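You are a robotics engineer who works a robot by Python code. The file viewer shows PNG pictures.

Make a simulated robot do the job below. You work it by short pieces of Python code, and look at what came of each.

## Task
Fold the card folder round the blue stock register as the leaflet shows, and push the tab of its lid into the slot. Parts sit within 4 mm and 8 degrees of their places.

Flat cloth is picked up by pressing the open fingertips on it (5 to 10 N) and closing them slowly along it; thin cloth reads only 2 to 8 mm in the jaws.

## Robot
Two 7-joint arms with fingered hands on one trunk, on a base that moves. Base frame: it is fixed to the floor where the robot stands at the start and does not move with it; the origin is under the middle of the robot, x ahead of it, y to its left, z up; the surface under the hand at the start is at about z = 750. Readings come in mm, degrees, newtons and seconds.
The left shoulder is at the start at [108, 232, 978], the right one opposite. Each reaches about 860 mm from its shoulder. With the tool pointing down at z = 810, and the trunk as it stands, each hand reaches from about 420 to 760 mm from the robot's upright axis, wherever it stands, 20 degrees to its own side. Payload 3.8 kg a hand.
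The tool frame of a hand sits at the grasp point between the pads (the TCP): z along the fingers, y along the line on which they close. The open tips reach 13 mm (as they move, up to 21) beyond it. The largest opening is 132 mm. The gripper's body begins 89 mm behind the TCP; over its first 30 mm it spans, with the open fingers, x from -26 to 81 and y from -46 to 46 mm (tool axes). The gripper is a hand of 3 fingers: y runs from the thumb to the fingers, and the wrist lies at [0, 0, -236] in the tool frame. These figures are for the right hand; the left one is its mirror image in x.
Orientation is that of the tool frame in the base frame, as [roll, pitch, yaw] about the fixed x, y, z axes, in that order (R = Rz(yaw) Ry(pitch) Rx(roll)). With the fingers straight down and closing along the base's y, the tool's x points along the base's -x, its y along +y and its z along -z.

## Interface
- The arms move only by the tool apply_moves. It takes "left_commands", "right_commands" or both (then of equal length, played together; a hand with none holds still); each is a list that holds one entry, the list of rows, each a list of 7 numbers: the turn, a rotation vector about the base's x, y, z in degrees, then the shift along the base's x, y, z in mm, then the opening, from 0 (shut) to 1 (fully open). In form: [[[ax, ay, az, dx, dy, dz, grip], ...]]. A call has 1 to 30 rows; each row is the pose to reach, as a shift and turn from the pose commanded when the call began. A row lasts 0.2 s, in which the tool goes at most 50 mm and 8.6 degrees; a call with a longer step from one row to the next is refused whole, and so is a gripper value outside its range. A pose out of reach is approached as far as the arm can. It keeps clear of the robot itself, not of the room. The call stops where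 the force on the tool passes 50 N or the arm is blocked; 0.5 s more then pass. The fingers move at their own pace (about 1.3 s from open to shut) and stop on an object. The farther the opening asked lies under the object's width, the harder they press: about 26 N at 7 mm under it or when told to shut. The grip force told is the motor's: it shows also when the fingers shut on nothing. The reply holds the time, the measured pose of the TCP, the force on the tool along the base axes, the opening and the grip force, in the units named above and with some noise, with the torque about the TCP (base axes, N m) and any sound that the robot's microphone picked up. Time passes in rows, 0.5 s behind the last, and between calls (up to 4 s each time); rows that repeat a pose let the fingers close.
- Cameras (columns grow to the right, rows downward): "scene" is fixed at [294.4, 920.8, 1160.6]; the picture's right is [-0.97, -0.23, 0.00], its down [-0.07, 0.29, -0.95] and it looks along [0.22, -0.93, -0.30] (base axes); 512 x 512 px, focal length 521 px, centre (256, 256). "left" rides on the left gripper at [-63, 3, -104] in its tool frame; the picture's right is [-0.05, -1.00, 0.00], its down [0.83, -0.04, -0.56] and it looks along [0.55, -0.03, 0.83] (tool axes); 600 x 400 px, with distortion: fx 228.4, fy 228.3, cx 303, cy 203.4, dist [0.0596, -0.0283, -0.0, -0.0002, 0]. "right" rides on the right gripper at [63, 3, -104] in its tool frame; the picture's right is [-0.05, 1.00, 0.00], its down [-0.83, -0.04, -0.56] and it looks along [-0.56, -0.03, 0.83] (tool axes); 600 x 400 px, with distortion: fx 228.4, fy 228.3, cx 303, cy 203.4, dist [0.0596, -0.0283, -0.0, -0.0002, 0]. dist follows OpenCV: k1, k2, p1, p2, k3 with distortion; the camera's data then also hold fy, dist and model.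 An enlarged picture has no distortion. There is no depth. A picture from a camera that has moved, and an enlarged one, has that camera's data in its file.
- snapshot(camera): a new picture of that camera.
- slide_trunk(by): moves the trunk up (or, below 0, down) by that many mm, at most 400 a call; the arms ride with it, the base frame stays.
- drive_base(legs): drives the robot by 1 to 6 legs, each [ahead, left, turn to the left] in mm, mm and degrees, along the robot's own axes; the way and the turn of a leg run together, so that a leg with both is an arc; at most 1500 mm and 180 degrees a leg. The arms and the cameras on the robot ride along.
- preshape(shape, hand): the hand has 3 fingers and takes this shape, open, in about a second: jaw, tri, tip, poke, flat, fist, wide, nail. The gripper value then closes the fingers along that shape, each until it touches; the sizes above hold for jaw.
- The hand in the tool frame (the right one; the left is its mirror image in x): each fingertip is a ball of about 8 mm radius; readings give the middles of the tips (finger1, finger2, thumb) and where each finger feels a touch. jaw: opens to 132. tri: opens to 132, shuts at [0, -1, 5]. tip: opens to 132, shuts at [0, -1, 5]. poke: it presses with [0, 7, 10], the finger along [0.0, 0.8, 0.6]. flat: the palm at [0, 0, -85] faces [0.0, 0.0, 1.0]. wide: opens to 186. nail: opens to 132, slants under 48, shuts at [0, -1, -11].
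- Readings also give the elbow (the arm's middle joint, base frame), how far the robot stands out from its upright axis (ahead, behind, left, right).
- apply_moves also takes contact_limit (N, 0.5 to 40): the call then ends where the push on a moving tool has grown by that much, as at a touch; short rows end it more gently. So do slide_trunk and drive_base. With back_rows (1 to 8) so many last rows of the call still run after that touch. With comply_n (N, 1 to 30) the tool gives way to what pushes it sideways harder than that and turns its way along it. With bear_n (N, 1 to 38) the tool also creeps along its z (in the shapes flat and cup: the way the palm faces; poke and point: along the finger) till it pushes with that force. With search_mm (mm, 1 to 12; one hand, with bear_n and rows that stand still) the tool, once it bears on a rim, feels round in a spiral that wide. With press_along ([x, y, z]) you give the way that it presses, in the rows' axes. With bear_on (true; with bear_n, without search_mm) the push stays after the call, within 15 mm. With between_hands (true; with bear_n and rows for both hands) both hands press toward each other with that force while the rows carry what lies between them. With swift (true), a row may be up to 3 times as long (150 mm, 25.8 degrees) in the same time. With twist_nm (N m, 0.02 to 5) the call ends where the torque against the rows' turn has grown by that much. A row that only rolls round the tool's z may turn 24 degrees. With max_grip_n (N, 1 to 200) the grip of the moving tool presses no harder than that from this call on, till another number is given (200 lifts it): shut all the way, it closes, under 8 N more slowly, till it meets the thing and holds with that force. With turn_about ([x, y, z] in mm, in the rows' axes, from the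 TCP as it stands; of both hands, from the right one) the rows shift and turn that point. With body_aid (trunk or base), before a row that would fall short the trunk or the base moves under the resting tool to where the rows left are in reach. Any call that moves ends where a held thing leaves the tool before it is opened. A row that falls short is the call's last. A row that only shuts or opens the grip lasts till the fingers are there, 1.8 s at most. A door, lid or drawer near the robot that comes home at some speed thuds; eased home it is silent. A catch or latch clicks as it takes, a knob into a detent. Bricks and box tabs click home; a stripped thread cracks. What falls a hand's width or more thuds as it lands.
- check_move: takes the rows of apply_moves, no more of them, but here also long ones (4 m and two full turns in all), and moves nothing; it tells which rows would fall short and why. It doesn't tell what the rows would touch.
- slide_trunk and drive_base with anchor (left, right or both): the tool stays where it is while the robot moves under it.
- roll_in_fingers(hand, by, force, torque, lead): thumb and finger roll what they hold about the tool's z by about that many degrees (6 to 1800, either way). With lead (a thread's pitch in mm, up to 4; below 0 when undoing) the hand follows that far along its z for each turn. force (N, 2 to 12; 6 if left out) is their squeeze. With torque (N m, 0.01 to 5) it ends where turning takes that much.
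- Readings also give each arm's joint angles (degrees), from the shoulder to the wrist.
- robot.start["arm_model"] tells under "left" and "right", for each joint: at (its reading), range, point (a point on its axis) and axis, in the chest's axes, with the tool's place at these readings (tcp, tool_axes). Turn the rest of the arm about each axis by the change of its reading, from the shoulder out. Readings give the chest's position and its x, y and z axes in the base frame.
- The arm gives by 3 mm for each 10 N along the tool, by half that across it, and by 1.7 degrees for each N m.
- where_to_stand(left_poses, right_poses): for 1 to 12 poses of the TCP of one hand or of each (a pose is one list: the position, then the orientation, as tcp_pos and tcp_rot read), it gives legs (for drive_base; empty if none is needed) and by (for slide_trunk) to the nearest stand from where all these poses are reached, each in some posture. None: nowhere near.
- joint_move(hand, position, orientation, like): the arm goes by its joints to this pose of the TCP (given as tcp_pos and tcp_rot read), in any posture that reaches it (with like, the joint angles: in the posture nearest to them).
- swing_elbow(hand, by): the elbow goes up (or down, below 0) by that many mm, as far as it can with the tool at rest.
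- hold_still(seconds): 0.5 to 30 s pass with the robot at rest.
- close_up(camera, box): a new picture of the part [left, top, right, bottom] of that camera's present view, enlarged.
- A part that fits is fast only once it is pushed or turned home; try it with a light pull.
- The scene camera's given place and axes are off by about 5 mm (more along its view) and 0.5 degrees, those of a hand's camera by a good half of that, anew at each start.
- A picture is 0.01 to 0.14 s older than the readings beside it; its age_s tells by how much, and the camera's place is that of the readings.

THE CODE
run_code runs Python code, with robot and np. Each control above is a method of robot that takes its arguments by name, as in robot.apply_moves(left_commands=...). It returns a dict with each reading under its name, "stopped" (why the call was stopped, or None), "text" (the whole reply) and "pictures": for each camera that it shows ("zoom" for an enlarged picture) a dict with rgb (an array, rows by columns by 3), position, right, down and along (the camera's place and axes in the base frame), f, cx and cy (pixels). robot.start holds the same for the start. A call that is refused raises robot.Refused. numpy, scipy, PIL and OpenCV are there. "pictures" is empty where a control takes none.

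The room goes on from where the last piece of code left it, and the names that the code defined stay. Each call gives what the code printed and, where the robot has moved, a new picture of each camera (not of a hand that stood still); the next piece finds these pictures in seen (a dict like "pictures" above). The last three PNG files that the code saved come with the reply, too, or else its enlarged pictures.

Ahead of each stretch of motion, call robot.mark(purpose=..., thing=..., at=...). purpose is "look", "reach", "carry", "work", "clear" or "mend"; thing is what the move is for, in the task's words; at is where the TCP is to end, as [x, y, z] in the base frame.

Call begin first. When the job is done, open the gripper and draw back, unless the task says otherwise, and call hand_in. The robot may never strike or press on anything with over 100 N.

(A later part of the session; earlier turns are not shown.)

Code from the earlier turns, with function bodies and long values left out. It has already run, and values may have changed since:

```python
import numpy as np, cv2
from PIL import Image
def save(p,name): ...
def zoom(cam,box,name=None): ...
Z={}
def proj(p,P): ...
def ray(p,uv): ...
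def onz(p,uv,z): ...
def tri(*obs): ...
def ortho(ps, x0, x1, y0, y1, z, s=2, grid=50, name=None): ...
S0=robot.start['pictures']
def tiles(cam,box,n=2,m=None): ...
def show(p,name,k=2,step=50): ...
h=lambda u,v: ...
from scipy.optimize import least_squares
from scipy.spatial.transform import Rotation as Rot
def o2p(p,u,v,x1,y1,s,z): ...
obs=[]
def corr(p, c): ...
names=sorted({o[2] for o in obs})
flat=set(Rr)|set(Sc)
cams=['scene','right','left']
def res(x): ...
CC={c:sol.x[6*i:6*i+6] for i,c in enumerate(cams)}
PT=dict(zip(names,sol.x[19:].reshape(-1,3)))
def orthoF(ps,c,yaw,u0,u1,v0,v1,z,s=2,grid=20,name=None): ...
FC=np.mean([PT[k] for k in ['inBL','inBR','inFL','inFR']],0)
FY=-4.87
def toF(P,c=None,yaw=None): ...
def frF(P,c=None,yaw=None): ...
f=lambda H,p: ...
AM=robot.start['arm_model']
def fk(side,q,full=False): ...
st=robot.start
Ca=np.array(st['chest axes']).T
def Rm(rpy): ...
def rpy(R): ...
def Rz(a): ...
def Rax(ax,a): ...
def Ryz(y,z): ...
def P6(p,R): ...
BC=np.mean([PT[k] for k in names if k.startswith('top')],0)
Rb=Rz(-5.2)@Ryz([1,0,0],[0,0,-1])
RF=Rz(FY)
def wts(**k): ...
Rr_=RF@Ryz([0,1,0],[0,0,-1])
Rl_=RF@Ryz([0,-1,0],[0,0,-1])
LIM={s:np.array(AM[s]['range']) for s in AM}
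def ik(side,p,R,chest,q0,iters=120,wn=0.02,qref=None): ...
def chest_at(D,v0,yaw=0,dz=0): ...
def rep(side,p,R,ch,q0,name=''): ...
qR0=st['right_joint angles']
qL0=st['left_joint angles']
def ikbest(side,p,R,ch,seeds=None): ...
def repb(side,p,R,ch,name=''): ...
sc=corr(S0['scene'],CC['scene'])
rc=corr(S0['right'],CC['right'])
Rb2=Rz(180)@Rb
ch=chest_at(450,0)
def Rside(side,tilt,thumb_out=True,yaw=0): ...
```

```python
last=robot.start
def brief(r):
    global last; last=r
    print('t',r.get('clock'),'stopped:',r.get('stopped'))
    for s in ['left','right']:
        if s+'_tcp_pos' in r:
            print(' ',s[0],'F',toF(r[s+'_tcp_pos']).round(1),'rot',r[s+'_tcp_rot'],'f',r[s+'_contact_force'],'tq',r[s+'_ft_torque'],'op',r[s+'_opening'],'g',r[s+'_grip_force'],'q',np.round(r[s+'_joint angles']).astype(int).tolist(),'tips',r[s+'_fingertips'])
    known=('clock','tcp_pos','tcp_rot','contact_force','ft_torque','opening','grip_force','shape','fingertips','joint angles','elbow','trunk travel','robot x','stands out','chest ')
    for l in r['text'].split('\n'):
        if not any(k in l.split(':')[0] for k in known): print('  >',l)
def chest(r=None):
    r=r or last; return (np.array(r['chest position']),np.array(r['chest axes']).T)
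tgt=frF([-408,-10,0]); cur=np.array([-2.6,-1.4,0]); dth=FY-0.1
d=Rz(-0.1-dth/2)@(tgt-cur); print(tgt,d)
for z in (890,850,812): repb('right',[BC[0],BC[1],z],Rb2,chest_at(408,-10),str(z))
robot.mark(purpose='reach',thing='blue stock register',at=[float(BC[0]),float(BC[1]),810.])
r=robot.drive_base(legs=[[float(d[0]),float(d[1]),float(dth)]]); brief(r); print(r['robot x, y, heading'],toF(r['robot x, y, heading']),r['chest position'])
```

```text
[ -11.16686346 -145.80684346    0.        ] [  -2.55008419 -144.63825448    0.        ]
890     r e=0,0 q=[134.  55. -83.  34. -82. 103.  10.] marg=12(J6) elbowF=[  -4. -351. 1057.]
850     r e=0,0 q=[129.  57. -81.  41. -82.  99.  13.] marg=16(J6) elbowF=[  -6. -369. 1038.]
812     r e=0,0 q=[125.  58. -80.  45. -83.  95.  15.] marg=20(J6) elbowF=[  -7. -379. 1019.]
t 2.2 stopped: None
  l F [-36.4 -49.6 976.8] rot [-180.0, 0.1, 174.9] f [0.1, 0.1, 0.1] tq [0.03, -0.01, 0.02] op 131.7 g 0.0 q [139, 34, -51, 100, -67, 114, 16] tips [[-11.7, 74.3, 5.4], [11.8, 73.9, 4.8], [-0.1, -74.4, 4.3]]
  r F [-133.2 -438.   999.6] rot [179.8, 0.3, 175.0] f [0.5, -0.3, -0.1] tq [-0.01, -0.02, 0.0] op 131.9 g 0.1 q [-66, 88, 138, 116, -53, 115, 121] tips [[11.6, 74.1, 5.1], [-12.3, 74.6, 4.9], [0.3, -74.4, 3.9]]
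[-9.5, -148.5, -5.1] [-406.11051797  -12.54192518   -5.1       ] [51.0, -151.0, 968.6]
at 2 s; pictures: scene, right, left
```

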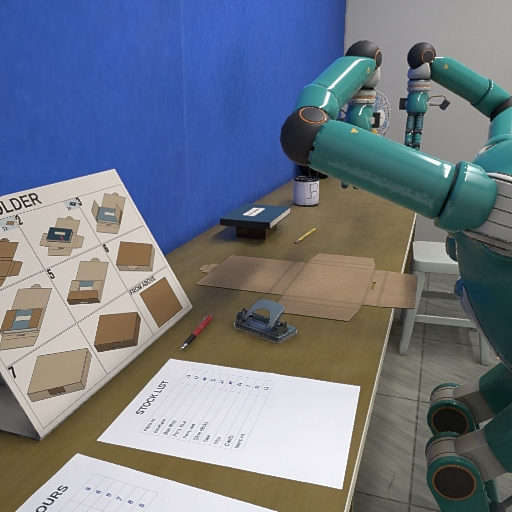

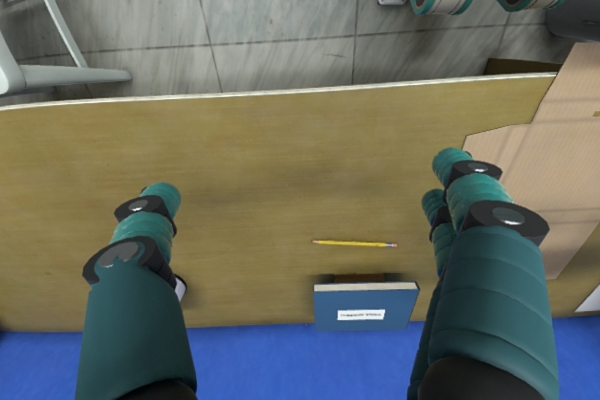

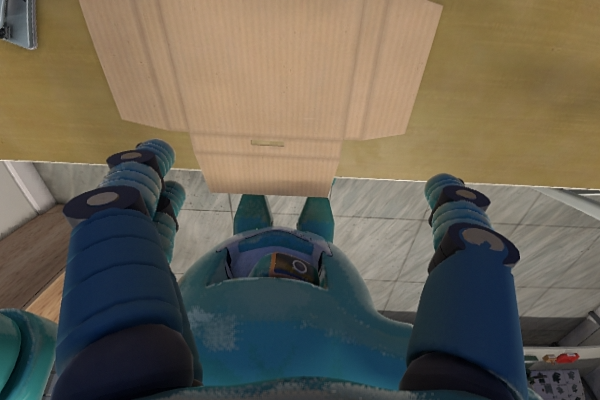

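```python
from scipy.spatial.transform import Slerp
from scipy.interpolate import PchipInterpolator, CubicSpline
CMD={}
def meas(side,r=None):
    r=r or last; return np.array(r[side+'_tcp_pos'],float),Rm(r[side+'_tcp_rot'])
def sync(side): CMD[side]=meas(side)
GR={'left':1.0,'right':1.0}
sync('left'); sync('right')
def torows(side,poses):
    p0,R0=CMD[side]
    return [[float(x) for x in list(np.degrees(Rot.from_matrix(R@R0.T).as_rotvec()))+list(p-p0)+[min(1,max(0,g))]] for p,R,g in poses]
def path(side,wps,step=40,astep=7.5,n=None,ease=True,start=None):
    # wps: list of (pos,R,grip); smooth path from the commanded pose
    p0,R0=start[:2] if start else CMD[side]; W=[(p0,R0,start[2] if start else GR[side])]+[(np.asarray(p,float),R,g) for p,R,g in wps]
    L=[max(np.linalg.norm(b[0]-a[0])/step,np.degrees(Rot.from_matrix(b[1]@a[1].T).magnitude())/astep,0.05) for a,b in zip(W,W[1:])]
    s=np.r_[0,np.cumsum(L)]
    fp=PchipInterpolator(s,np.array([w[0] for w in W])); fr_=Slerp(s,Rot.from_matrix([w[1] for w in W]))
    N=n or int(np.ceil(s[-1]+(1.0 if ease else 0)))
    while True:
        t=np.arange(1,N+1)/N
        if ease and N>3:
            w=np.ones(N); w[0]=w[-1]=0.5; t=np.cumsum(w)/w.sum()
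        ss=np.clip(t*s[-1],0,s[-1]); out=[(fp(x),fr_(x).as_matrix(),float(np.interp(x,s,[w[2] for w in W]))) for x in ss]
        A=[W[0]]+out
        if n or all(np.linalg.norm(b[0]-a[0])<49 and np.degrees(Rot.from_matrix(b[1]@a[1].T).magnitude())<8.4 for a,b in zip(A,A[1:])): return out
        N+=1
def args(left=None,right=None):
    k={}
    if left is not None and right is not None:
        n=max(len(left),len(right)); left=left+[left[-1]]*(n-len(left)); right=right+[right[-1]]*(n-len(right))
    if left is not None: k['left_commands']=[torows('left',left)]
    if right is not None: k['right_commands']=[torows('right',right)]
    return k
def check(left=None,right=None):
    r=robot.check_move(**args(left,right)); print('CHECK',r['text']); return r
def go(left=None,right=None,**kw):
    r=robot.apply_moves(**args(left,right),**kw); brief(r)
    for s,P in (('left',left),('right',right)):
        if P is None: continue
        GR[s]=P[-1][2]
        if r['stopped'] or 'bear_n' in kw or 'comply_n' in kw or np.linalg.norm(meas(s)[0]-P[-1][0])>6: sync(s)
        else: CMD[s]=(P[-1][0],P[-1][1])
    return r
def mark(purpose,thing,at): robot.mark(purpose=purpose,thing=thing,at=[float(a) for a in at])
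# simulate the right arm's joint path
qa=np.array(last['right_joint angles']); qb=ikbest('right',[BC[0],BC[1],890],Rb2,chest()); Cp_,Ca_=chest()
for t in np.linspace(0,1,11):
    p,R,pts,ax=fk('right',qa+(qb-qa)*t,True); print(round(t,1),toF(Ca_@p+Cp_).round(0),toF(Ca_@pts[3]+Cp_).round(0),(Ca_@R)[:,2].round(2))
PL=path('left',[(frF([-30,215,880]),Rside('left',20,False),1.0)]); print(len(PL)); check(left=PL)
```

```text
0.0 [-134. -436.  999.] [-371. -550. 1092.] [ 0.  0. -1.]
0.1 [-123. -484.  982.] [-389. -562. 1045.] [ 0.11  0.16 -0.98]
0.2 [-106. -525.  941.] [-388. -571.  987.] [ 0.2   0.33 -0.92]
0.3 [ -74. -545.  881.] [-364. -573.  928.] [ 0.25  0.49 -0.84]
0.4 [ -25. -533.  815.] [-317. -567.  876.] [ 0.23  0.62 -0.75]
0.5 [  36. -491.  759.] [-252. -548.  842.] [ 0.16  0.72 -0.68]
0.6 [  99. -428.  725.] [-178. -519.  834.] [ 0.04  0.75 -0.66]
0.7 [ 154. -365.  716.] [-105. -481.  854.] [-0.09  0.69 -0.72]
0.8 [ 203. -321.  734.] [ -46. -436.  901.] [-0.16  0.54 -0.83]
0.9 [ 249. -310.  788.] [ -10. -390.  970.] [-0.13  0.3  -0.95]
1.0 [ 287. -333.  890.] [  -2. -348. 1052.] [ 0.  0. -1.]
9
CHECK every row is in reach
left fingertips at the last pose, as now bent (base frame): [[403.0, 114.0, 850.0], [379.0, 116.0, 850.0], [379.0, -24.0, 902.0]]
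at 2 s; pictures: scene
```

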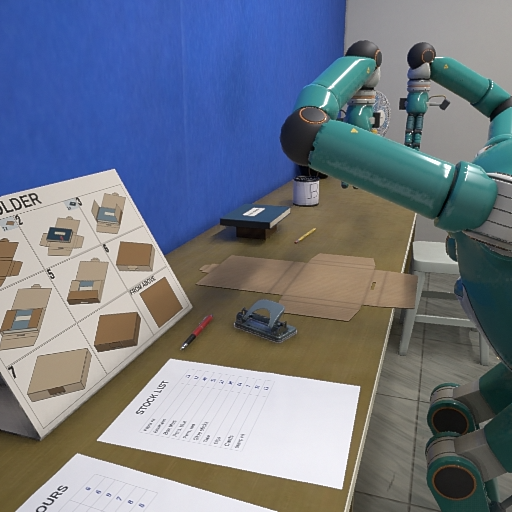

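```python
for u,v,z,yw in [(-20,-440,950,30),(30,-440,940,40),(30,-480,940,40),(80,-460,930,50),(0,-500,940,40)]:
    R=RF@Rz(yw)@Ryz([0,1,0],[0,0,-1]); qb=ikbest('right',frF([u,v,z]),R,chest())
    out=[]
    for t in np.linspace(0,1,11):
        p,R_,pts,ax=fk('right',qa+(qb-qa)*t,True); out.append(np.r_[toF(Ca_@p+Cp_),toF(Ca_@pts[3]+Cp_)])
    out=np.array(out); print((u,v,z),qb.round(0),'tcp zmin',out[:,2].min().round(),'elbow zmin',out[:,5].min().round(),out[5].round())
```

```text
(-20, -440, 950) [103. 118. -42. 110. -62. 109.  88.] tcp zmin 919.0 elbow zmin 1016.0 [ -46. -382.  919. -253. -561. 1024.]
(30, -440, 940) [114. 108. -53. 102. -69. 111.  78.] tcp zmin 907.0 elbow zmin 995.0 [ -31. -403.  907. -253. -566.  996.]
(30, -480, 940) [110. 111. -51.  97. -71. 111.  70.] tcp zmin 909.0 elbow zmin 1001.0 [ -24. -414.  909. -254. -565. 1003.]
(80, -460, 930) [118. 101. -60.  91. -76. 111.  62.] tcp zmin 890.0 elbow zmin 976.0 [ -13. -426.  893. -253. -568.  976.]
(0, -500, 940) [100. 119. -46.  99. -67. 107.  65.] tcp zmin 912.0 elbow zmin 1018.0 [ -28. -402.  912. -253. -560. 1025.]
at 2 s; pictures: none, as the robot has not moved
```

```python
mark('reach','left side flap of the card folder',PL[-1][0])
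r=go(left=PL)
R=RF@Rz(50)@Ryz([0,1,0],[0,0,-1]); p=frF([80,-460,930]); qb=ikbest('right',p,R,chest())
mark('reach','blue stock register',p)
r=robot.joint_move(hand='right',position=[float(a) for a in p],orientation=[float(a) for a in rpy(R)],like=[float(a) for a in qb]); brief(r); sync('right')
r=robot.preshape(shape='wide',hand='right'); brief(r)
```

```text
t 4.5 stopped: None
  l F [-30.4 216.7 880.5] rot [-159.9, -0.2, 174.9] f [-1.0, 0.2, -1.0] tq [0.0, 0.03, -0.02] op 131.7 g 0.0 q [100, 107, -42, 131, -53, 80, -34] tips [[-11.7, 74.3, 5.4], [11.8, 73.9, 4.8], [-0.1, -74.4, 4.3]]
  r F [-133.  -438.1  999.6] rot [179.8, 0.2, 175.0] f [-0.3, 0.2, 0.5] tq [-0.02, -0.02, 0.0] op 131.9 g 0.1 q [-66, 88, 138, 116, -53, 115, 121] tips [[11.6, 74.1, 5.1], [-12.3, 74.6, 4.9], [0.3, -74.4, 3.9]]
  > left joints allow a turn about the tool's z of: [150.0, -200.0]
t 11.2 stopped: None
  l F [-30.5 216.7 880.7] rot [-160.2, -0.3, 175.1] f [0.5, 0.1, 0.5] tq [0.01, -0.01, -0.01] op 131.7 g 0.0 q [103, 107, -44, 131, -53, 81, -34] tips [[-11.7, 74.3, 5.4], [11.8, 73.9, 4.8], [-0.1, -74.4, 4.3]]
  r F [  80.4 -460.7  929.4] rot [179.8, 0.2, -135.1] f [-1.7, 0.1, -0.3] tq [-0.02, 0.03, -0.01] op 131.9 g 0.0 q [116, 101, -57, 91, -76, 111, 62] tips [[11.6, 74.1, 5.1], [-12.3, 74.6, 4.9], [0.3, -74.4, 3.9]]
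t 12.1 stopped: None
  l F [-30.5 216.7 880.7] rot [-160.2, -0.2, 175.1] f [0.4, -0.5, -0.2] tq [0.01, -0.04, 0.02] op 131.7 g 0.1 q [103, 107, -44, 131, -53, 81, -34] tips [[-11.7, 74.3, 5.4], [11.8, 73.9, 4.8], [-0.1, -74.4, 4.3]]
  r F [  80.4 -460.4  929.5] rot [179.8, 0.2, -134.9] f [0.1, -0.2, 0.0] tq [0.0, -0.02, 0.0] op 185.5 g 0.2 q [116, 101, -57, 91, -76, 111, 62] tips [[11.6, 101.3, -12.8], [-12.2, 102.6, -13.0], [-0.3, -101.1, -15.3]]
at 12 s; pictures: scene, right, left
```

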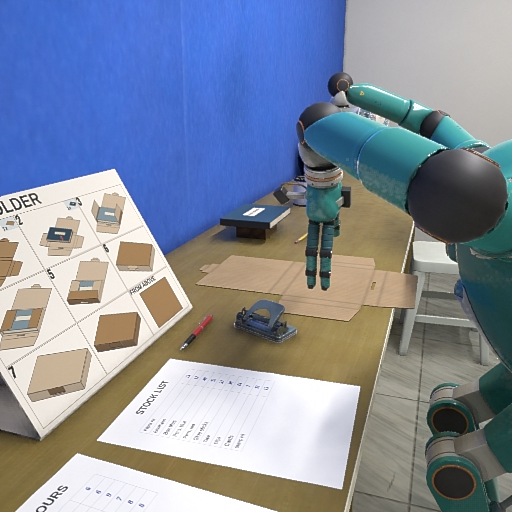

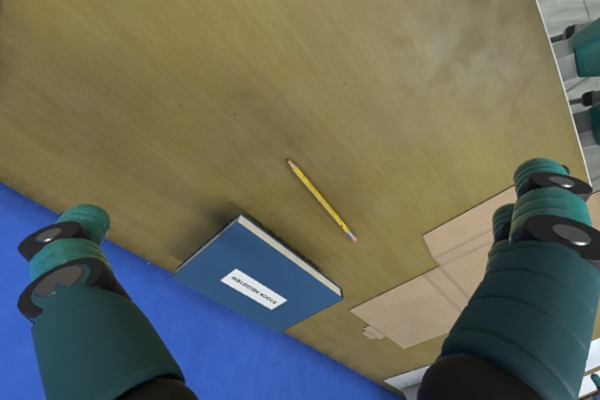

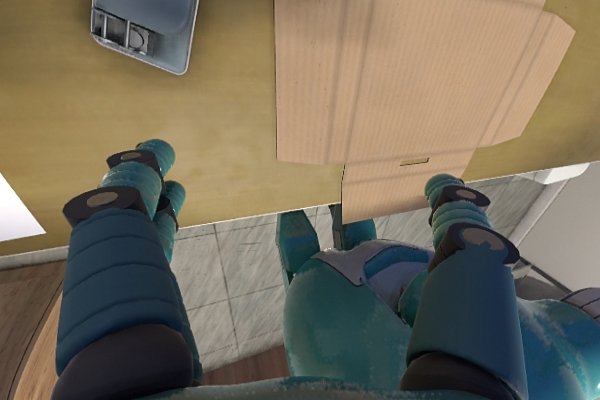

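```python
S1=dict(seen); R1=last
Z['r3']=zoom('right',[165,200,355,340]); show(Z['r3'],'a.png')
Z['r3b']=zoom('right',[340,180,530,360]); 
Z['l3']=tiles('left',[260,0,590,230],2,2)
a=zoom('scene',[295,250,345,300]); show(a,'b.png',step=1000)
o1=orthoF([corr(p,CC['left']) for p in [S1['left']]+Z['l3']],FC,FY,-200,120,-220,220,752.7,2)
o2=orthoF([corr(p,CC['right']) for p in [S1['right'],Z['r3b']]],FC,FY,0,340,-220,220,752.7,2)
Image.fromarray(np.vstack([o2,o1])).save('c.png')
```

```text
at 12 s; pictures: a.png, b.png, c.png
```

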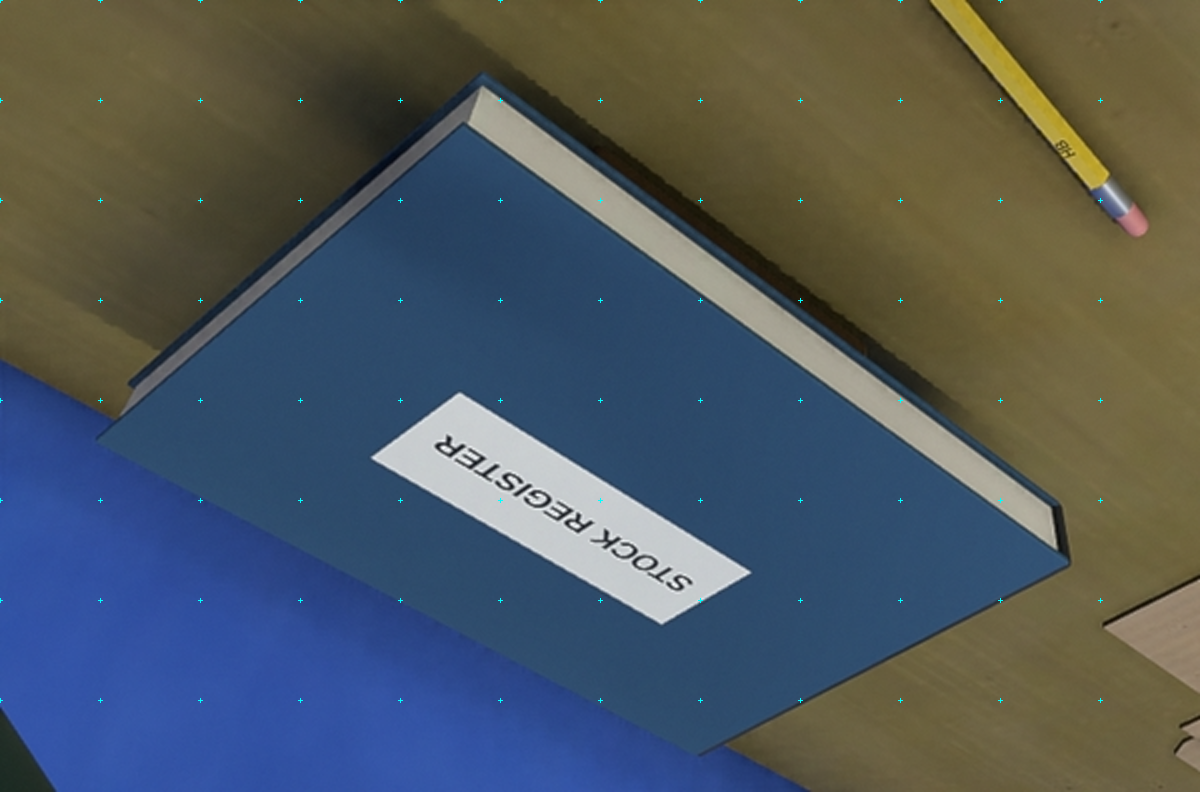

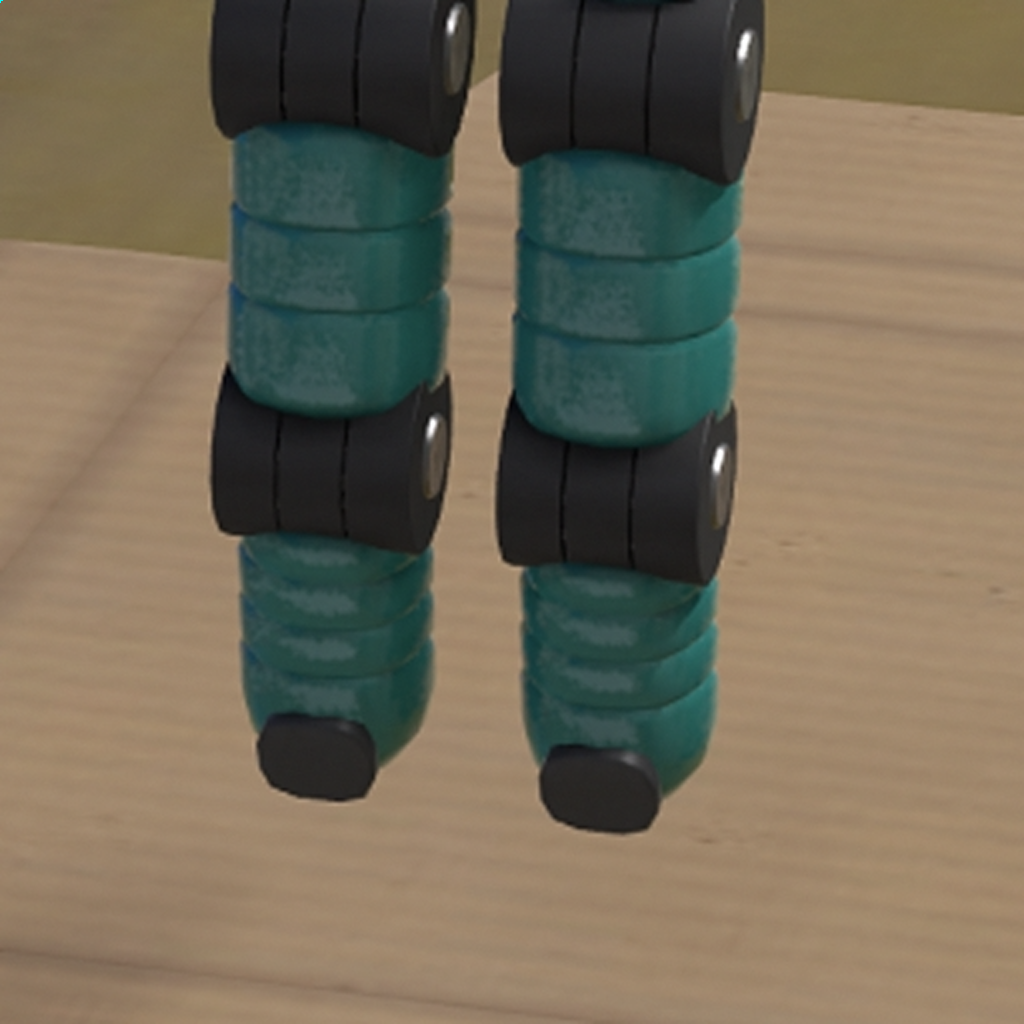

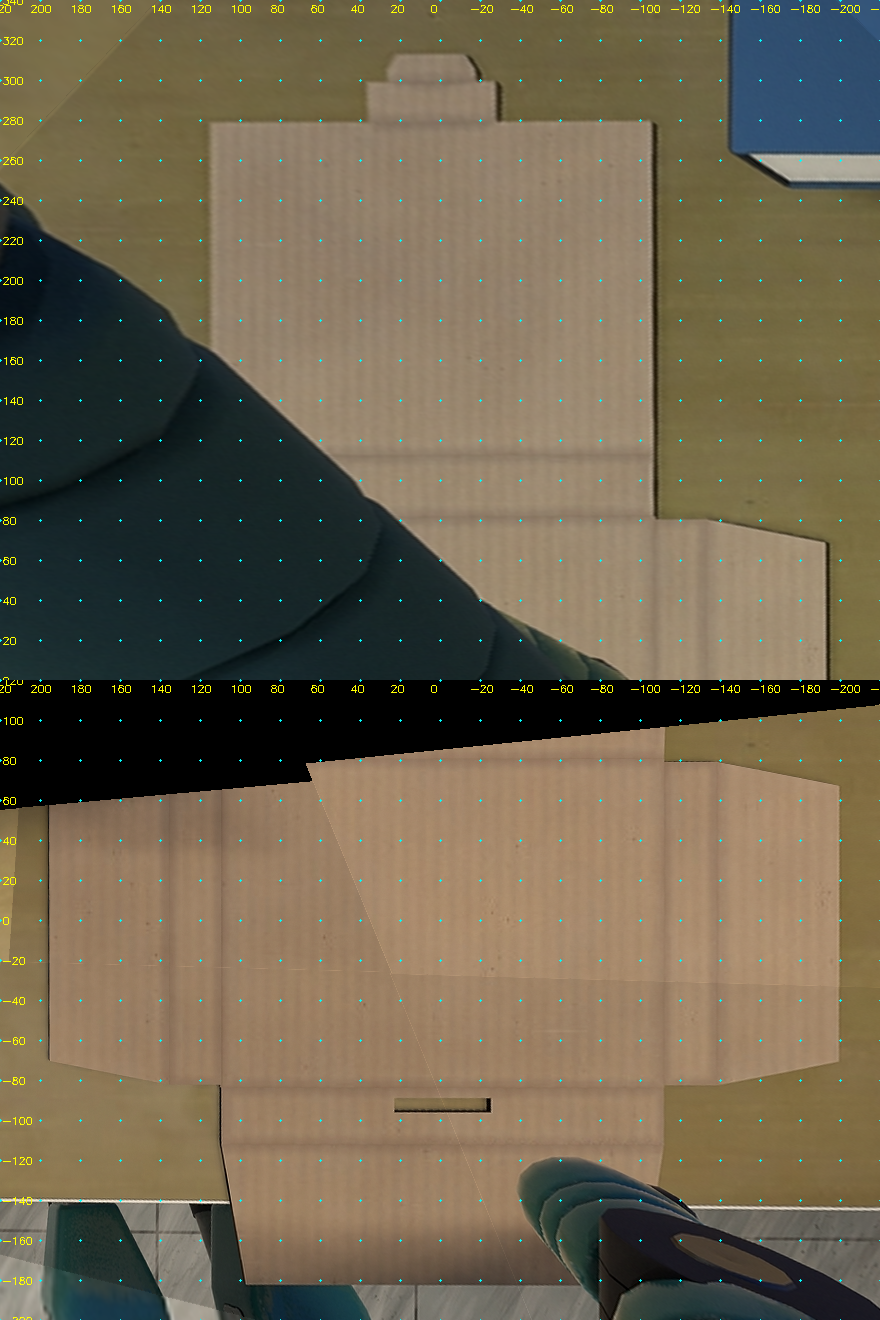

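```python
obs=[(c,p,k,uv,c+'0') for c,p,k,uv in obs]
for k,uv in {'top near-right':(464,122),'top near-left':(1070,564),'top far-left':(700,755),'top far-right':(97,438),'bot near-right':(483,72),'bot near-left':(1060,505),'lab nr':(460,392),'lab nl':(751,572),'lab fl':(662,624),'lab fr':(371,458)}.items():
    obs.append(('right',Z['r3'],k,np.array(h(*uv)),'right1'))
for k,(a,b) in {'lidFL':(210,123),'lidFR':(653,122),'lipL':(367,82),'lipR':(497,82),'inBR':(654,519),'flRF':(826,543)}.items():
    obs.append(('right',S1['right'],k,proj(corr(S1['right'],CC['right']),frF([340-b/2,220-a/2,752.7])),'right1'))
for k,(a,b) in {'flLN':(49,1061),'inFL':(221,1085),'inFR':(664,1085),'flRN':(839,1061),'flRF':(839,786),'inBR':(665,761),'frL':(245,1284),'s1':(394,1098),'s2':(491,1098),'s3':(491,1112),'s4':(394,1112)}.items():
    obs.append(('left',S1['left'],k,proj(corr(S1['left'],CC['left']),frF([120-(b-680)/2,220-a/2,752.7])),'left1'))
def bundle(obs,fixed=[]):
    global CC,PT
    views=sorted({o[4] for o in obs+fixed if o[0]!='scene'}); nv=len(views); n0=19+6*nv
    grp={}
    for o in obs: grp.setdefault((o[0],id(o[1]),o[4]),[]).append(o)
    def res(x):
        C={c:x[6*i:6*i+6] for i,c in enumerate(cams)}; zc=x[18]; V=x[19:n0].reshape(-1,6); P=x[n0:].reshape(-1,3); r=[]
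        for (c,_,vw),os_ in grp.items():
            p=os_[0][1]; q=corr(p,C[c]+(V[views.index(vw)] if c!='scene' else 0)); sg=(0.25*p['f']/521 if c=='scene' else 0.25*p['f']/228)
            r+=list(((proj(q,P[[names.index(o[2]) for o in os_]])-np.array([o[3] for o in os_]))/sg).ravel())
        for c,p,X,uv,vw in fixed:
            q=corr(p,C[c]+(V[views.index(vw)] if c!='scene' else 0)); r+=list((proj(q,X)-uv)/(0.7*p['f']/np.linalg.norm(X-p['position'])))
        for k in flat: r.append((P[names.index(k)][2]-zc)/0.3)
        for k in ['blk nl','blk nr']: r.append((P[names.index(k)][2]-(zc-1.7))/0.7)
        t=[P[names.index(k)][2] for k in names if k.startswith('top') or k.startswith('lab')]; r+=list((np.array(t)-np.mean(t))/0.5)
        r.append((zc-ZPRI[0])/ZPRI[1]); r+=list((V/[.12,.12,.12,.5,.5,.5]).ravel())
        r+=list(C['scene']/[.4,.4,.4,4,4,7])+list(C['right']/[.3,.3,.3,2,2,3])+list(C['left']/[.3,.3,.3,2,2,3])
        return np.array(r)
    sol=least_squares(res,np.r_[np.concatenate([CC[c] for c in cams]),752,np.zeros(6*nv),np.ravel([PT[k] for k in names])])
    CC={c:sol.x[6*i:6*i+6] for i,c in enumerate(cams)}; print(sol.cost,len(sol.fun)-len(sol.x),{c:v.round(2) for c,v in CC.items()},sol.x[18])
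    PT=dict(zip(names,sol.x[n0:].reshape(-1,3)))
ZPRI=(752,3)
# left fingertips seen by the scene camera
pL,RL=meas('left',R1); fixed=[]
for tip,uv in zip(R1['left_fingertips'][:2],[(337,690),(620,720)]):
    print(proj(corr(a if isinstance(a,dict) else zoom('scene',[295,250,345,300]),CC['scene']),pL+RL@np.array(tip))*2)
bundle(obs)
for k in names: print(k,toF(PT[k]).round(1))
```

```text
[364.95869693 711.17372745]
[652.68319032 734.38446237]
22.773157525732945 126 {'scene': array([-0.24, -0.58, -0.06, -2.69,  1.43,  2.45]), 'right': array([ 0.19, -0.13,  0.07,  0.76,  0.42,  1.52]), 'left': array([-0.  ,  0.04, -0.08, -0.79,  2.3 ,  2.  ])} 753.4209735745713
blk nl [ 240.9 -276.   752.2]
blk nr [ 241.6 -385.7  751.4]
bot near-left [ 212.7 -226.4  797.1]
bot near-right [ 211.2 -434.8  797. ]
flLF [ 66.4 197.9 753.4]
flLN [-70.4 196.7 753.4]
flRF [  67.7 -194.   753.6]
flRN [ -68.9 -194.8  753.4]
frL [-181.3   98.7  753.5]
frR [-180.4  -97.5  753.4]
inBL [ 79.4 110.9 753.4]
inBR [  79.9 -108.6  753.5]
inFL [-82.1 111.2 753.5]
inFR [ -81.6 -108.9  753.3]
lab fl [ 313.6 -284.9  816.6]
lab fr [ 313.4 -384.6  816.4]
lab nl [ 277.8 -284.7  816.5]
lab nr [ 277.3 -384.4  816.4]
lidFL [277.5 113.2 753.5]
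lidFR [ 278.1 -107.1  753.4]
lipL [298.1  34.9 753.4]
lipR [298.2 -29.  753.4]
lipRr [278.4 -29.9 753.4]
s1 [-88.2  24.8 753.3]
s2 [-88.  -22.8 753.5]
s3 [-94.9 -22.8 753.5]
s4 [-95.1  24.8 753.3]
top far-left [ 359.5 -226.8  815.9]
top far-right [ 357.8 -435.9  816.1]
top near-left [ 212.3 -226.6  816. ]
top near-right [ 210.5 -434.9  816. ]
at 12 s; pictures: 066_zoom.png, 067_zoom.png
```

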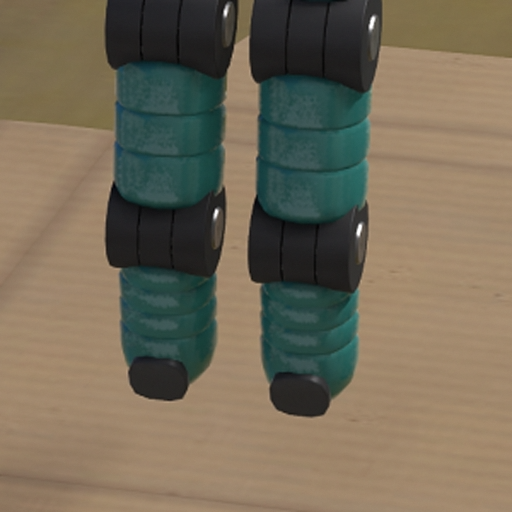

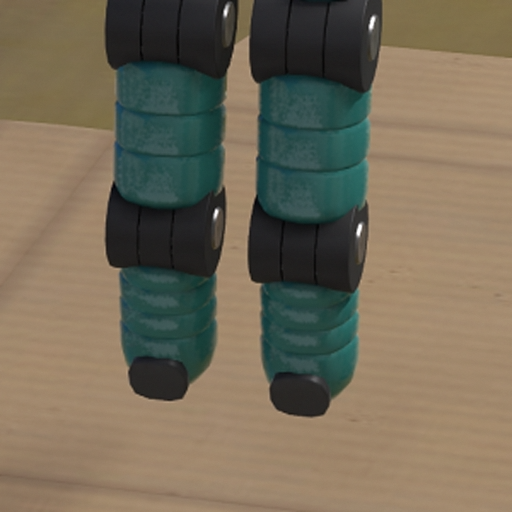

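```python
zz=zoom('scene',[295,250,345,300])
for tip,uv in zip(R1['left_fingertips'][:2],[(337,688),(620,715)]): fixed.append(('scene',zz,pL+RL@np.array(tip),np.array(h(*uv)),'s'))
bundle(obs,fixed)
BC=np.mean([PT[k] for k in names if k.startswith('top') or k.startswith('lab') and False],0)
d=PT['top near-left']+PT['top far-left']-PT['top near-right']-PT['top far-right']; by=np.degrees(np.arctan2(-d[0],d[1])); print(toF(BC),by)
FC=np.mean([PT[k] for k in ['inBL','inBR','inFL','inFR']],0)
d=PT['lidFL']+PT['lidFR']-PT['frL']-PT['frR']; d2=PT['flLF']+PT['flLN']-PT['flRF']-PT['flRN']
print(FC,np.degrees(np.arctan2(d[1],d[0])),np.degrees(np.arctan2(-d2[0],d2[1])))
FY=-4.8; RF=Rz(FY)
Rb2=Rz(by)@Ryz([-1,0,0],[0,0,-1])
PR=path('right',[(np.r_[frF([250,-350,0])[:2],885],Rb2@Rz(5),0.96),(np.r_[BC[:2],850],Rb2,0.93)]); print(len(PR)); check(right=PR)
mark('reach','blue stock register',PR[-1][0])
r=go(right=PR)
```

```text
23.893457135825848 130 {'scene': array([-0.22, -0.64, -0.08, -0.73,  3.11,  0.87]), 'right': array([ 0.21, -0.12,  0.03,  0.51, -0.68,  1.52]), 'left': array([ 0.01,  0.06, -0.11, -1.41,  2.78,  3.23])} 752.0855024345902
[ 284.76117493 -331.32926047  814.82835538] -5.278384875879353
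[ 394.16859654 -169.10925859  752.08113036] -4.530265485531645 -4.6116768485479795
8
CHECK every row is in reach
right fingertips at the last pose, as now bent (base frame): [[549.0, -527.0, 863.0], [551.0, -503.0, 863.0], [752.0, -533.0, 866.0]]
t 14.2 stopped: None
  l F [-28.1 215.5 880.8] rot [-160.2, -0.2, 175.1] f [-0.3, 0.2, 0.6] tq [0.0, -0.03, -0.03] op 131.7 g 0.1 q [103, 107, -44, 131, -53, 81, -34] tips [[-11.7, 74.3, 5.4], [11.8, 73.9, 4.8], [-0.1, -74.4, 4.3]]
  r F [ 285.9 -332.9  849.9] rot [180.0, -0.1, -95.1] f [-0.4, -0.2, -0.3] tq [0.01, 0.02, 0.01] op 171.5 g 0.0 q [125, 56, -68, 42, -93, 103, 14] tips [[11.6, 94.0, -7.9], [-11.8, 93.7, -8.4], [0.8, -92.6, -8.0]]
  > right joints allow a turn about the tool's z of: [150.0, -180.0]
at 14 s; pictures: scene, right, 068_zoom.png
```

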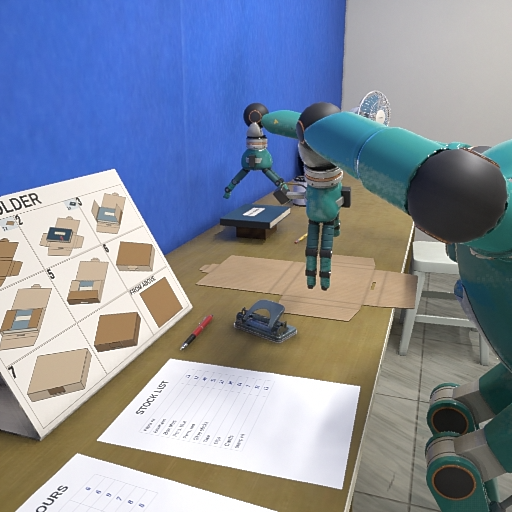

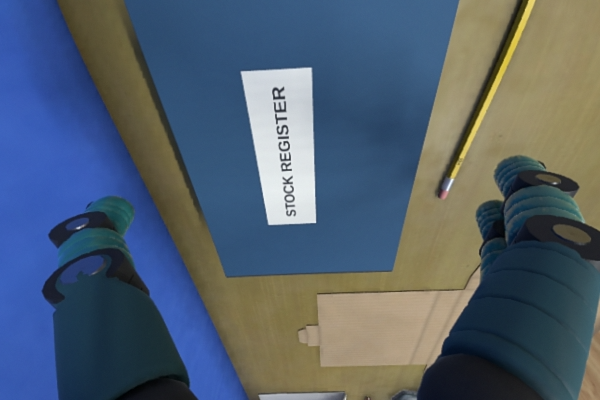

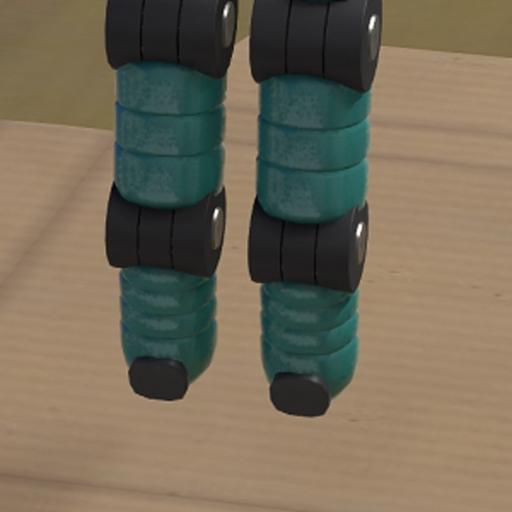

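```python
S2=dict(seen); R2=last
Z['s4']=zoom('scene',[212,150,302,240]); show(Z['s4'],'a.png')
Z['s5']=zoom('scene',[216,178,244,206]); show(Z['s5'],'b.png',step=1000)
Z['r4']=zoom('right',[200,40,440,290]); show(Z['r4'],'c.png')
```

```text
at 14 s; pictures: a.png, b.png, c.png
```

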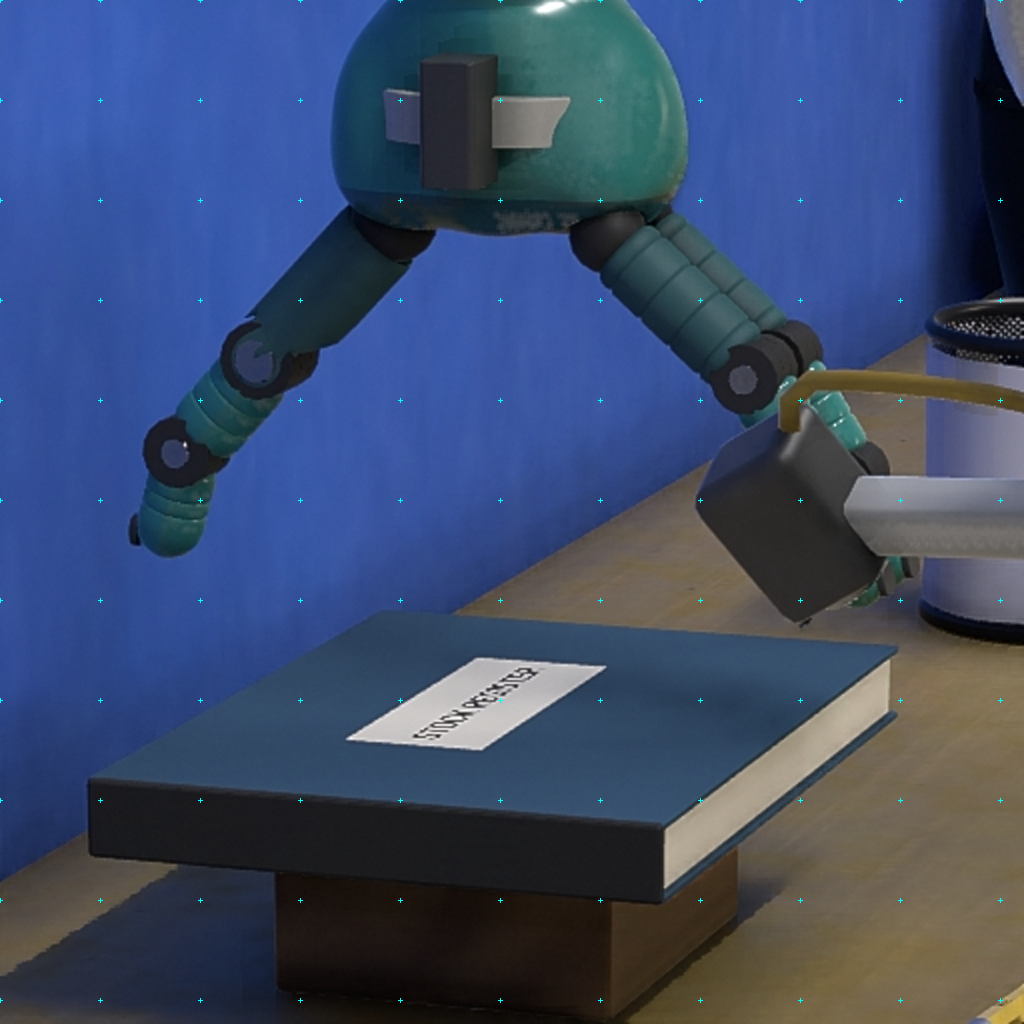

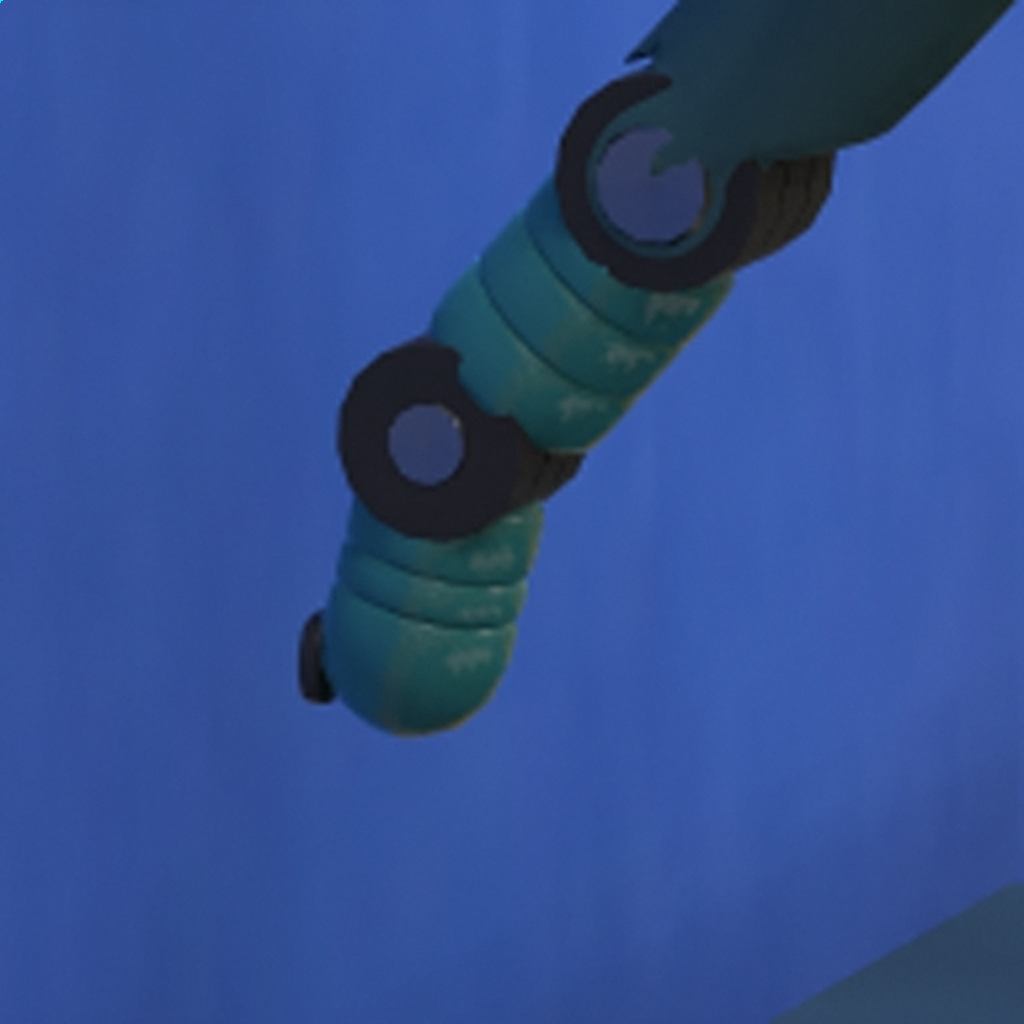

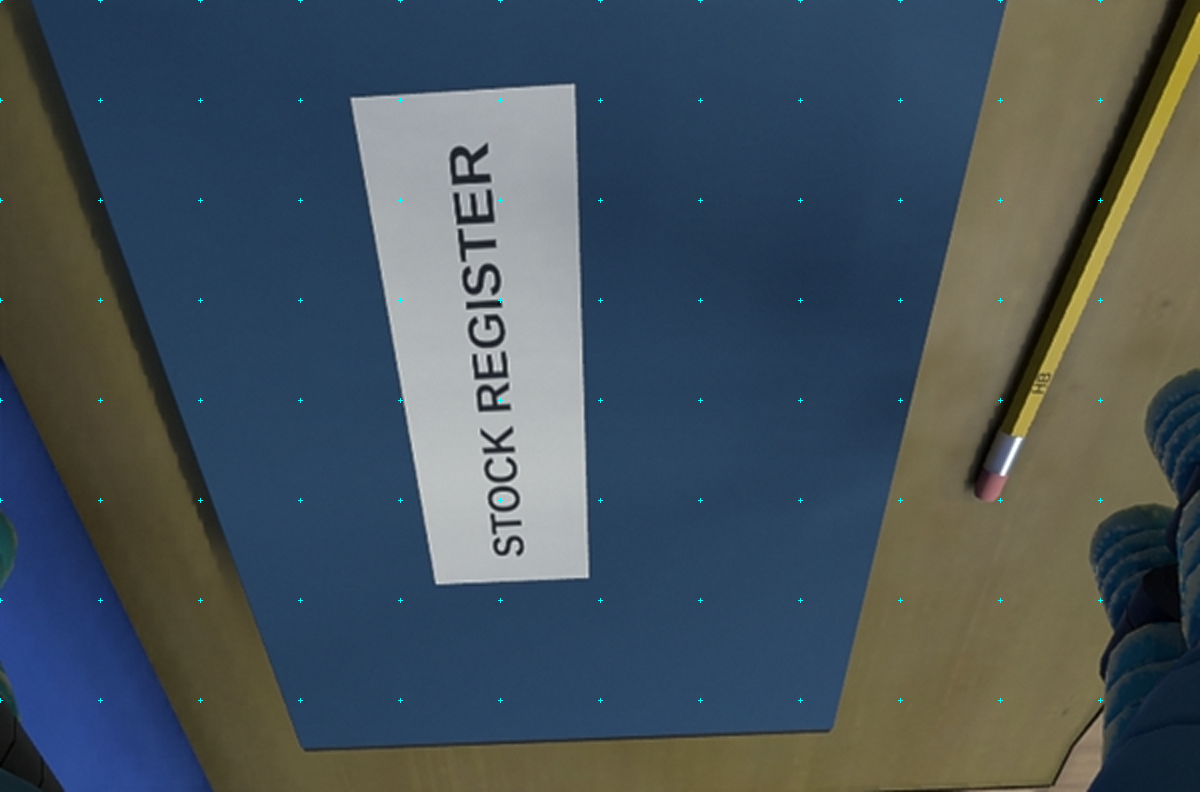

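```python
for k,uv in {'lab fr':(351,98),'lab nr':(575,84),'lab nl':(589,577),'lab fl':(436,584),'top far-left':(303,750),'top near-left':(832,731)}.items():
    obs.append(('right',Z['r4'],k,np.array(h(*uv)),'right2'))
pR,RR=meas('right',R2)
fixed.append(('scene',Z['s5'],pR+RR@np.array(R2['right_fingertips'][2]),np.array(h(420,640)),'s'))
print(proj(corr(Z['s5'],CC['scene']),fixed[-1][2])*2)
bundle(obs,fixed)
BC=np.mean([PT[k] for k in names if k.startswith('top')],0)
d=PT['top near-left']+PT['top far-left']-PT['top near-right']-PT['top far-right']; by=np.degrees(np.arctan2(-d[0],d[1])); print(toF(BC),by)
for k in names:
    if k[:3] in('top','lab','bot'): print(k,(Rz(-by)@(PT[k]-BC)).round(1))
FC=np.mean([PT[k] for k in ['inBL','inBR','inFL','inFR']],0)
d=PT['lidFL']+PT['lidFR']-PT['frL']-PT['frR']; d2=PT['flLF']+PT['flLN']-PT['flRF']-PT['flRN']
print(FC,np.degrees(np.arctan2(d[1],d[0])),np.degrees(np.arctan2(-d2[0],d2[1])),RR.T@(BC-pR))
```

```text
[440.65461172 635.92052952]
25.35013370661181 144 {'scene': array([-0.2 , -0.56, -0.04, -1.69,  3.47,  3.01]), 'right': array([ 0.22, -0.16,  0.08,  1.13, -1.11,  1.41]), 'left': array([-0.  ,  0.02, -0.04, -0.98,  2.66,  3.53])} 752.2313228260367
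[ 285.35607928 -333.34482158  814.99683794] -5.375437727120004
bot near-left [-73.2 104.1 -19. ]
bot near-right [ -73.  -104.4  -19. ]
lab fl [28.3 46.5  0.6]
lab fr [ 28.8 -53.4   0.4]
lab nl [-7.7 46.3  0.6]
lab nr [ -7.3 -53.5   0.4]
top far-left [ 73.7 104.8  -0.2]
top far-right [  73.6 -104.2    0.2]
top near-left [-73.7 103.9  -0. ]
top near-right [ -73.6 -104.5    0. ]
[ 393.85716548 -169.36224951  752.22071579] -4.637563070567989 -4.698039791583632 [ 0.35126081  0.53516218 34.90382829]
at 14 s; pictures: none, as the robot has not moved
```

```python
FY=-4.67; RF=Rz(FY)
p0,R0=CMD['right']; pg=np.r_[p0[:2],806.5]
mark('reach','blue stock register',pg)
PR=path('right',[(pg,R0,0.91)],step=18)+[(pg,R0,0.82),(pg,R0,0.70),(pg,R0,0.70),(pg,R0,0.70)]
r=go(right=PR)
Z['s4']=zoom('scene',[212,170,302,260]); show(Z['s4'],'a.png')
```

```text
t 17.2 stopped: None
  l F [-27.3 216.  880.7] rot [-160.2, -0.3, 175.1] f [-0.3, 0.2, 0.2] tq [-0.01, 0.02, -0.04] op 131.7 g 0.1 q [103, 107, -44, 131, -53, 81, -34] tips [[-11.7, 74.3, 5.4], [11.8, 73.9, 4.8], [-0.1, -74.4, 4.3]]
  r F [ 285.9 -332.8  807. ] rot [-179.8, -0.2, -95.2] f [2.2, -1.1, 2.2] tq [0.0, -0.08, -0.02] op 149.2 g 26.0 q [120, 58, -67, 47, -92, 99, 17] tips [[11.7, 81.1, 0.0], [-11.4, 81.4, -0.5], [0.1, -79.7, 1.0]]
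  > left_mean force: [0.01, -0.05, 0.27]
  > right_mean force: [1.94, -0.6, 1.9]
  > right_touch: [[12.2, 75.3, -7.3], [-12.0, 74.6, -7.0], [0.3, -73.3, -6.5]]
  > right joints allow a turn about the tool's z of: [150.0, -180.0]
at 17 s; pictures: scene, right, a.png
```

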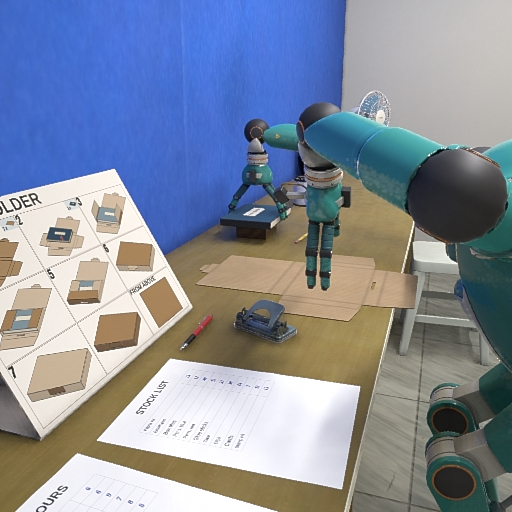

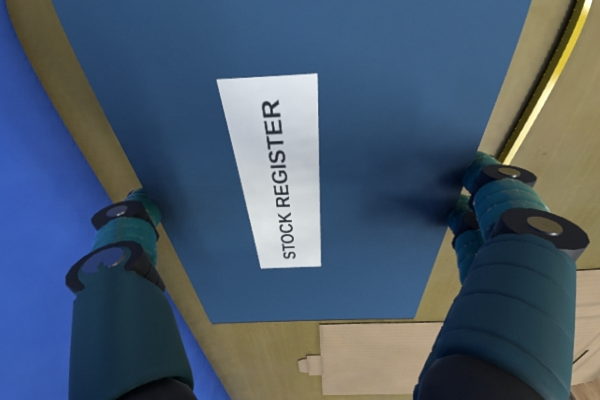

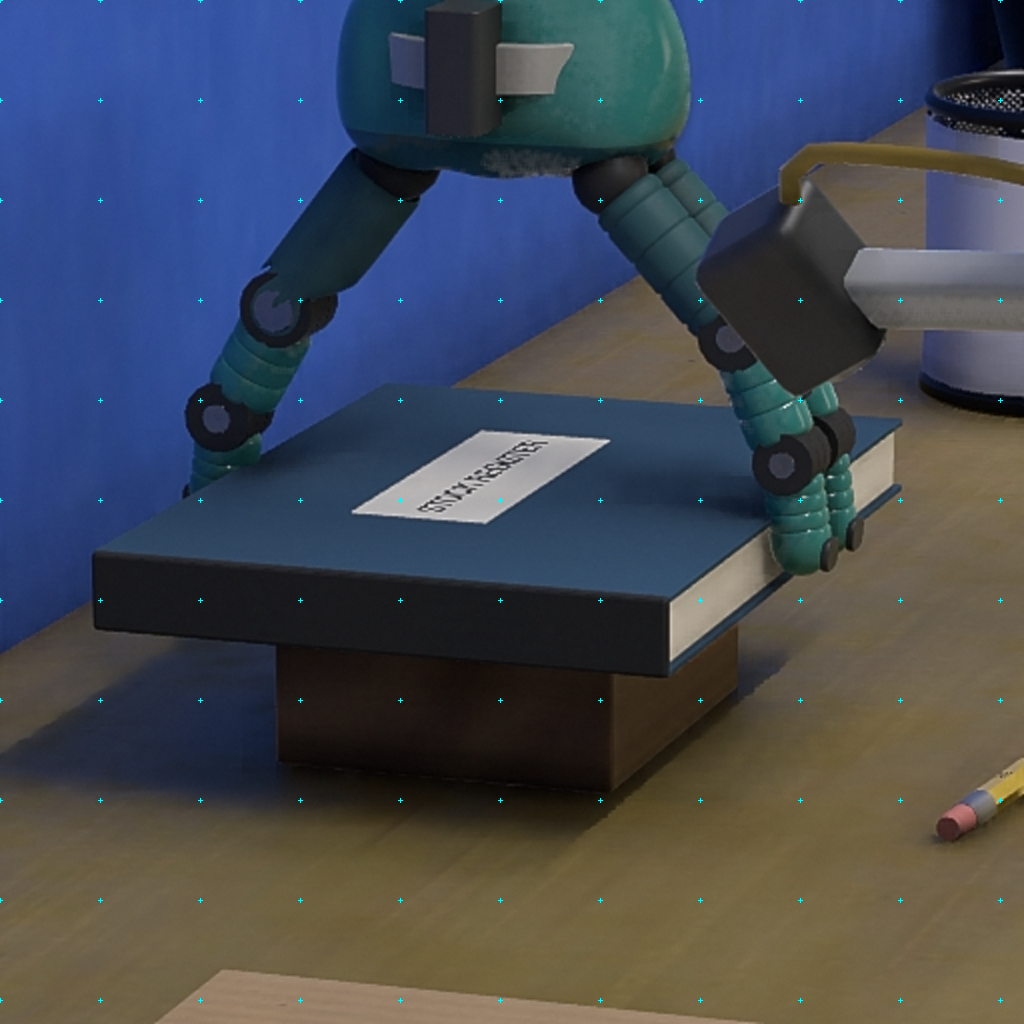

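```python
p0,R0=CMD['right']; g=GR['right']
Rp=RF@Ryz([-1,0,0],[0,0,-1])
PR=[(p0+[0,0,4],R0,g),(p0+[0,0,12],R0,g)]
PR+=path('right',[(frF([270,-315,838]),R0,g),(frF([110,-130,835]),Rp,g),(frF([5,0,782]),Rp,g)],step=35,start=PR[-1]); print(len(PR)); check(right=PR)
mark('carry','blue stock register',frF([5,0,764]))
r=go(right=PR)
```

```text
16
CHECK every row is in reach
right fingertips at the last pose, as now bent (base frame): [[317.0, -175.0, 782.0], [319.0, -151.0, 782.0], [478.0, -175.0, 782.0]]
t 20.7 stopped: None
  l F [-27.1 215.9 880.6] rot [-160.2, -0.3, 175.1] f [-0.4, -0.4, 0.0] tq [-0.01, 0.02, 0.02] op 131.7 g 0.0 q [102, 107, -44, 131, -53, 80, -34] tips [[-11.7, 74.3, 5.4], [11.8, 73.9, 4.8], [-0.1, -74.4, 4.3]]
  r F [  4.9  -0.  782.5] rot [-179.8, -0.1, -94.5] f [0.9, 0.3, -5.6] tq [-0.01, 0.0, 0.01] op 147.2 g 26.0 q [122, 41, -69, 114, -85, 95, 99] tips [[12.2, 81.2, 0.9], [-11.4, 81.4, -0.5], [0.1, -79.7, 1.0]]
  > right_touch: [[12.1, 73.9, -5.9], [-12.0, 73.8, -5.1], [0.6, -73.9, -5.4]]
  > right joints allow a turn about the tool's z of: [70.0, -270.0]
at 21 s; pictures: scene, right
```

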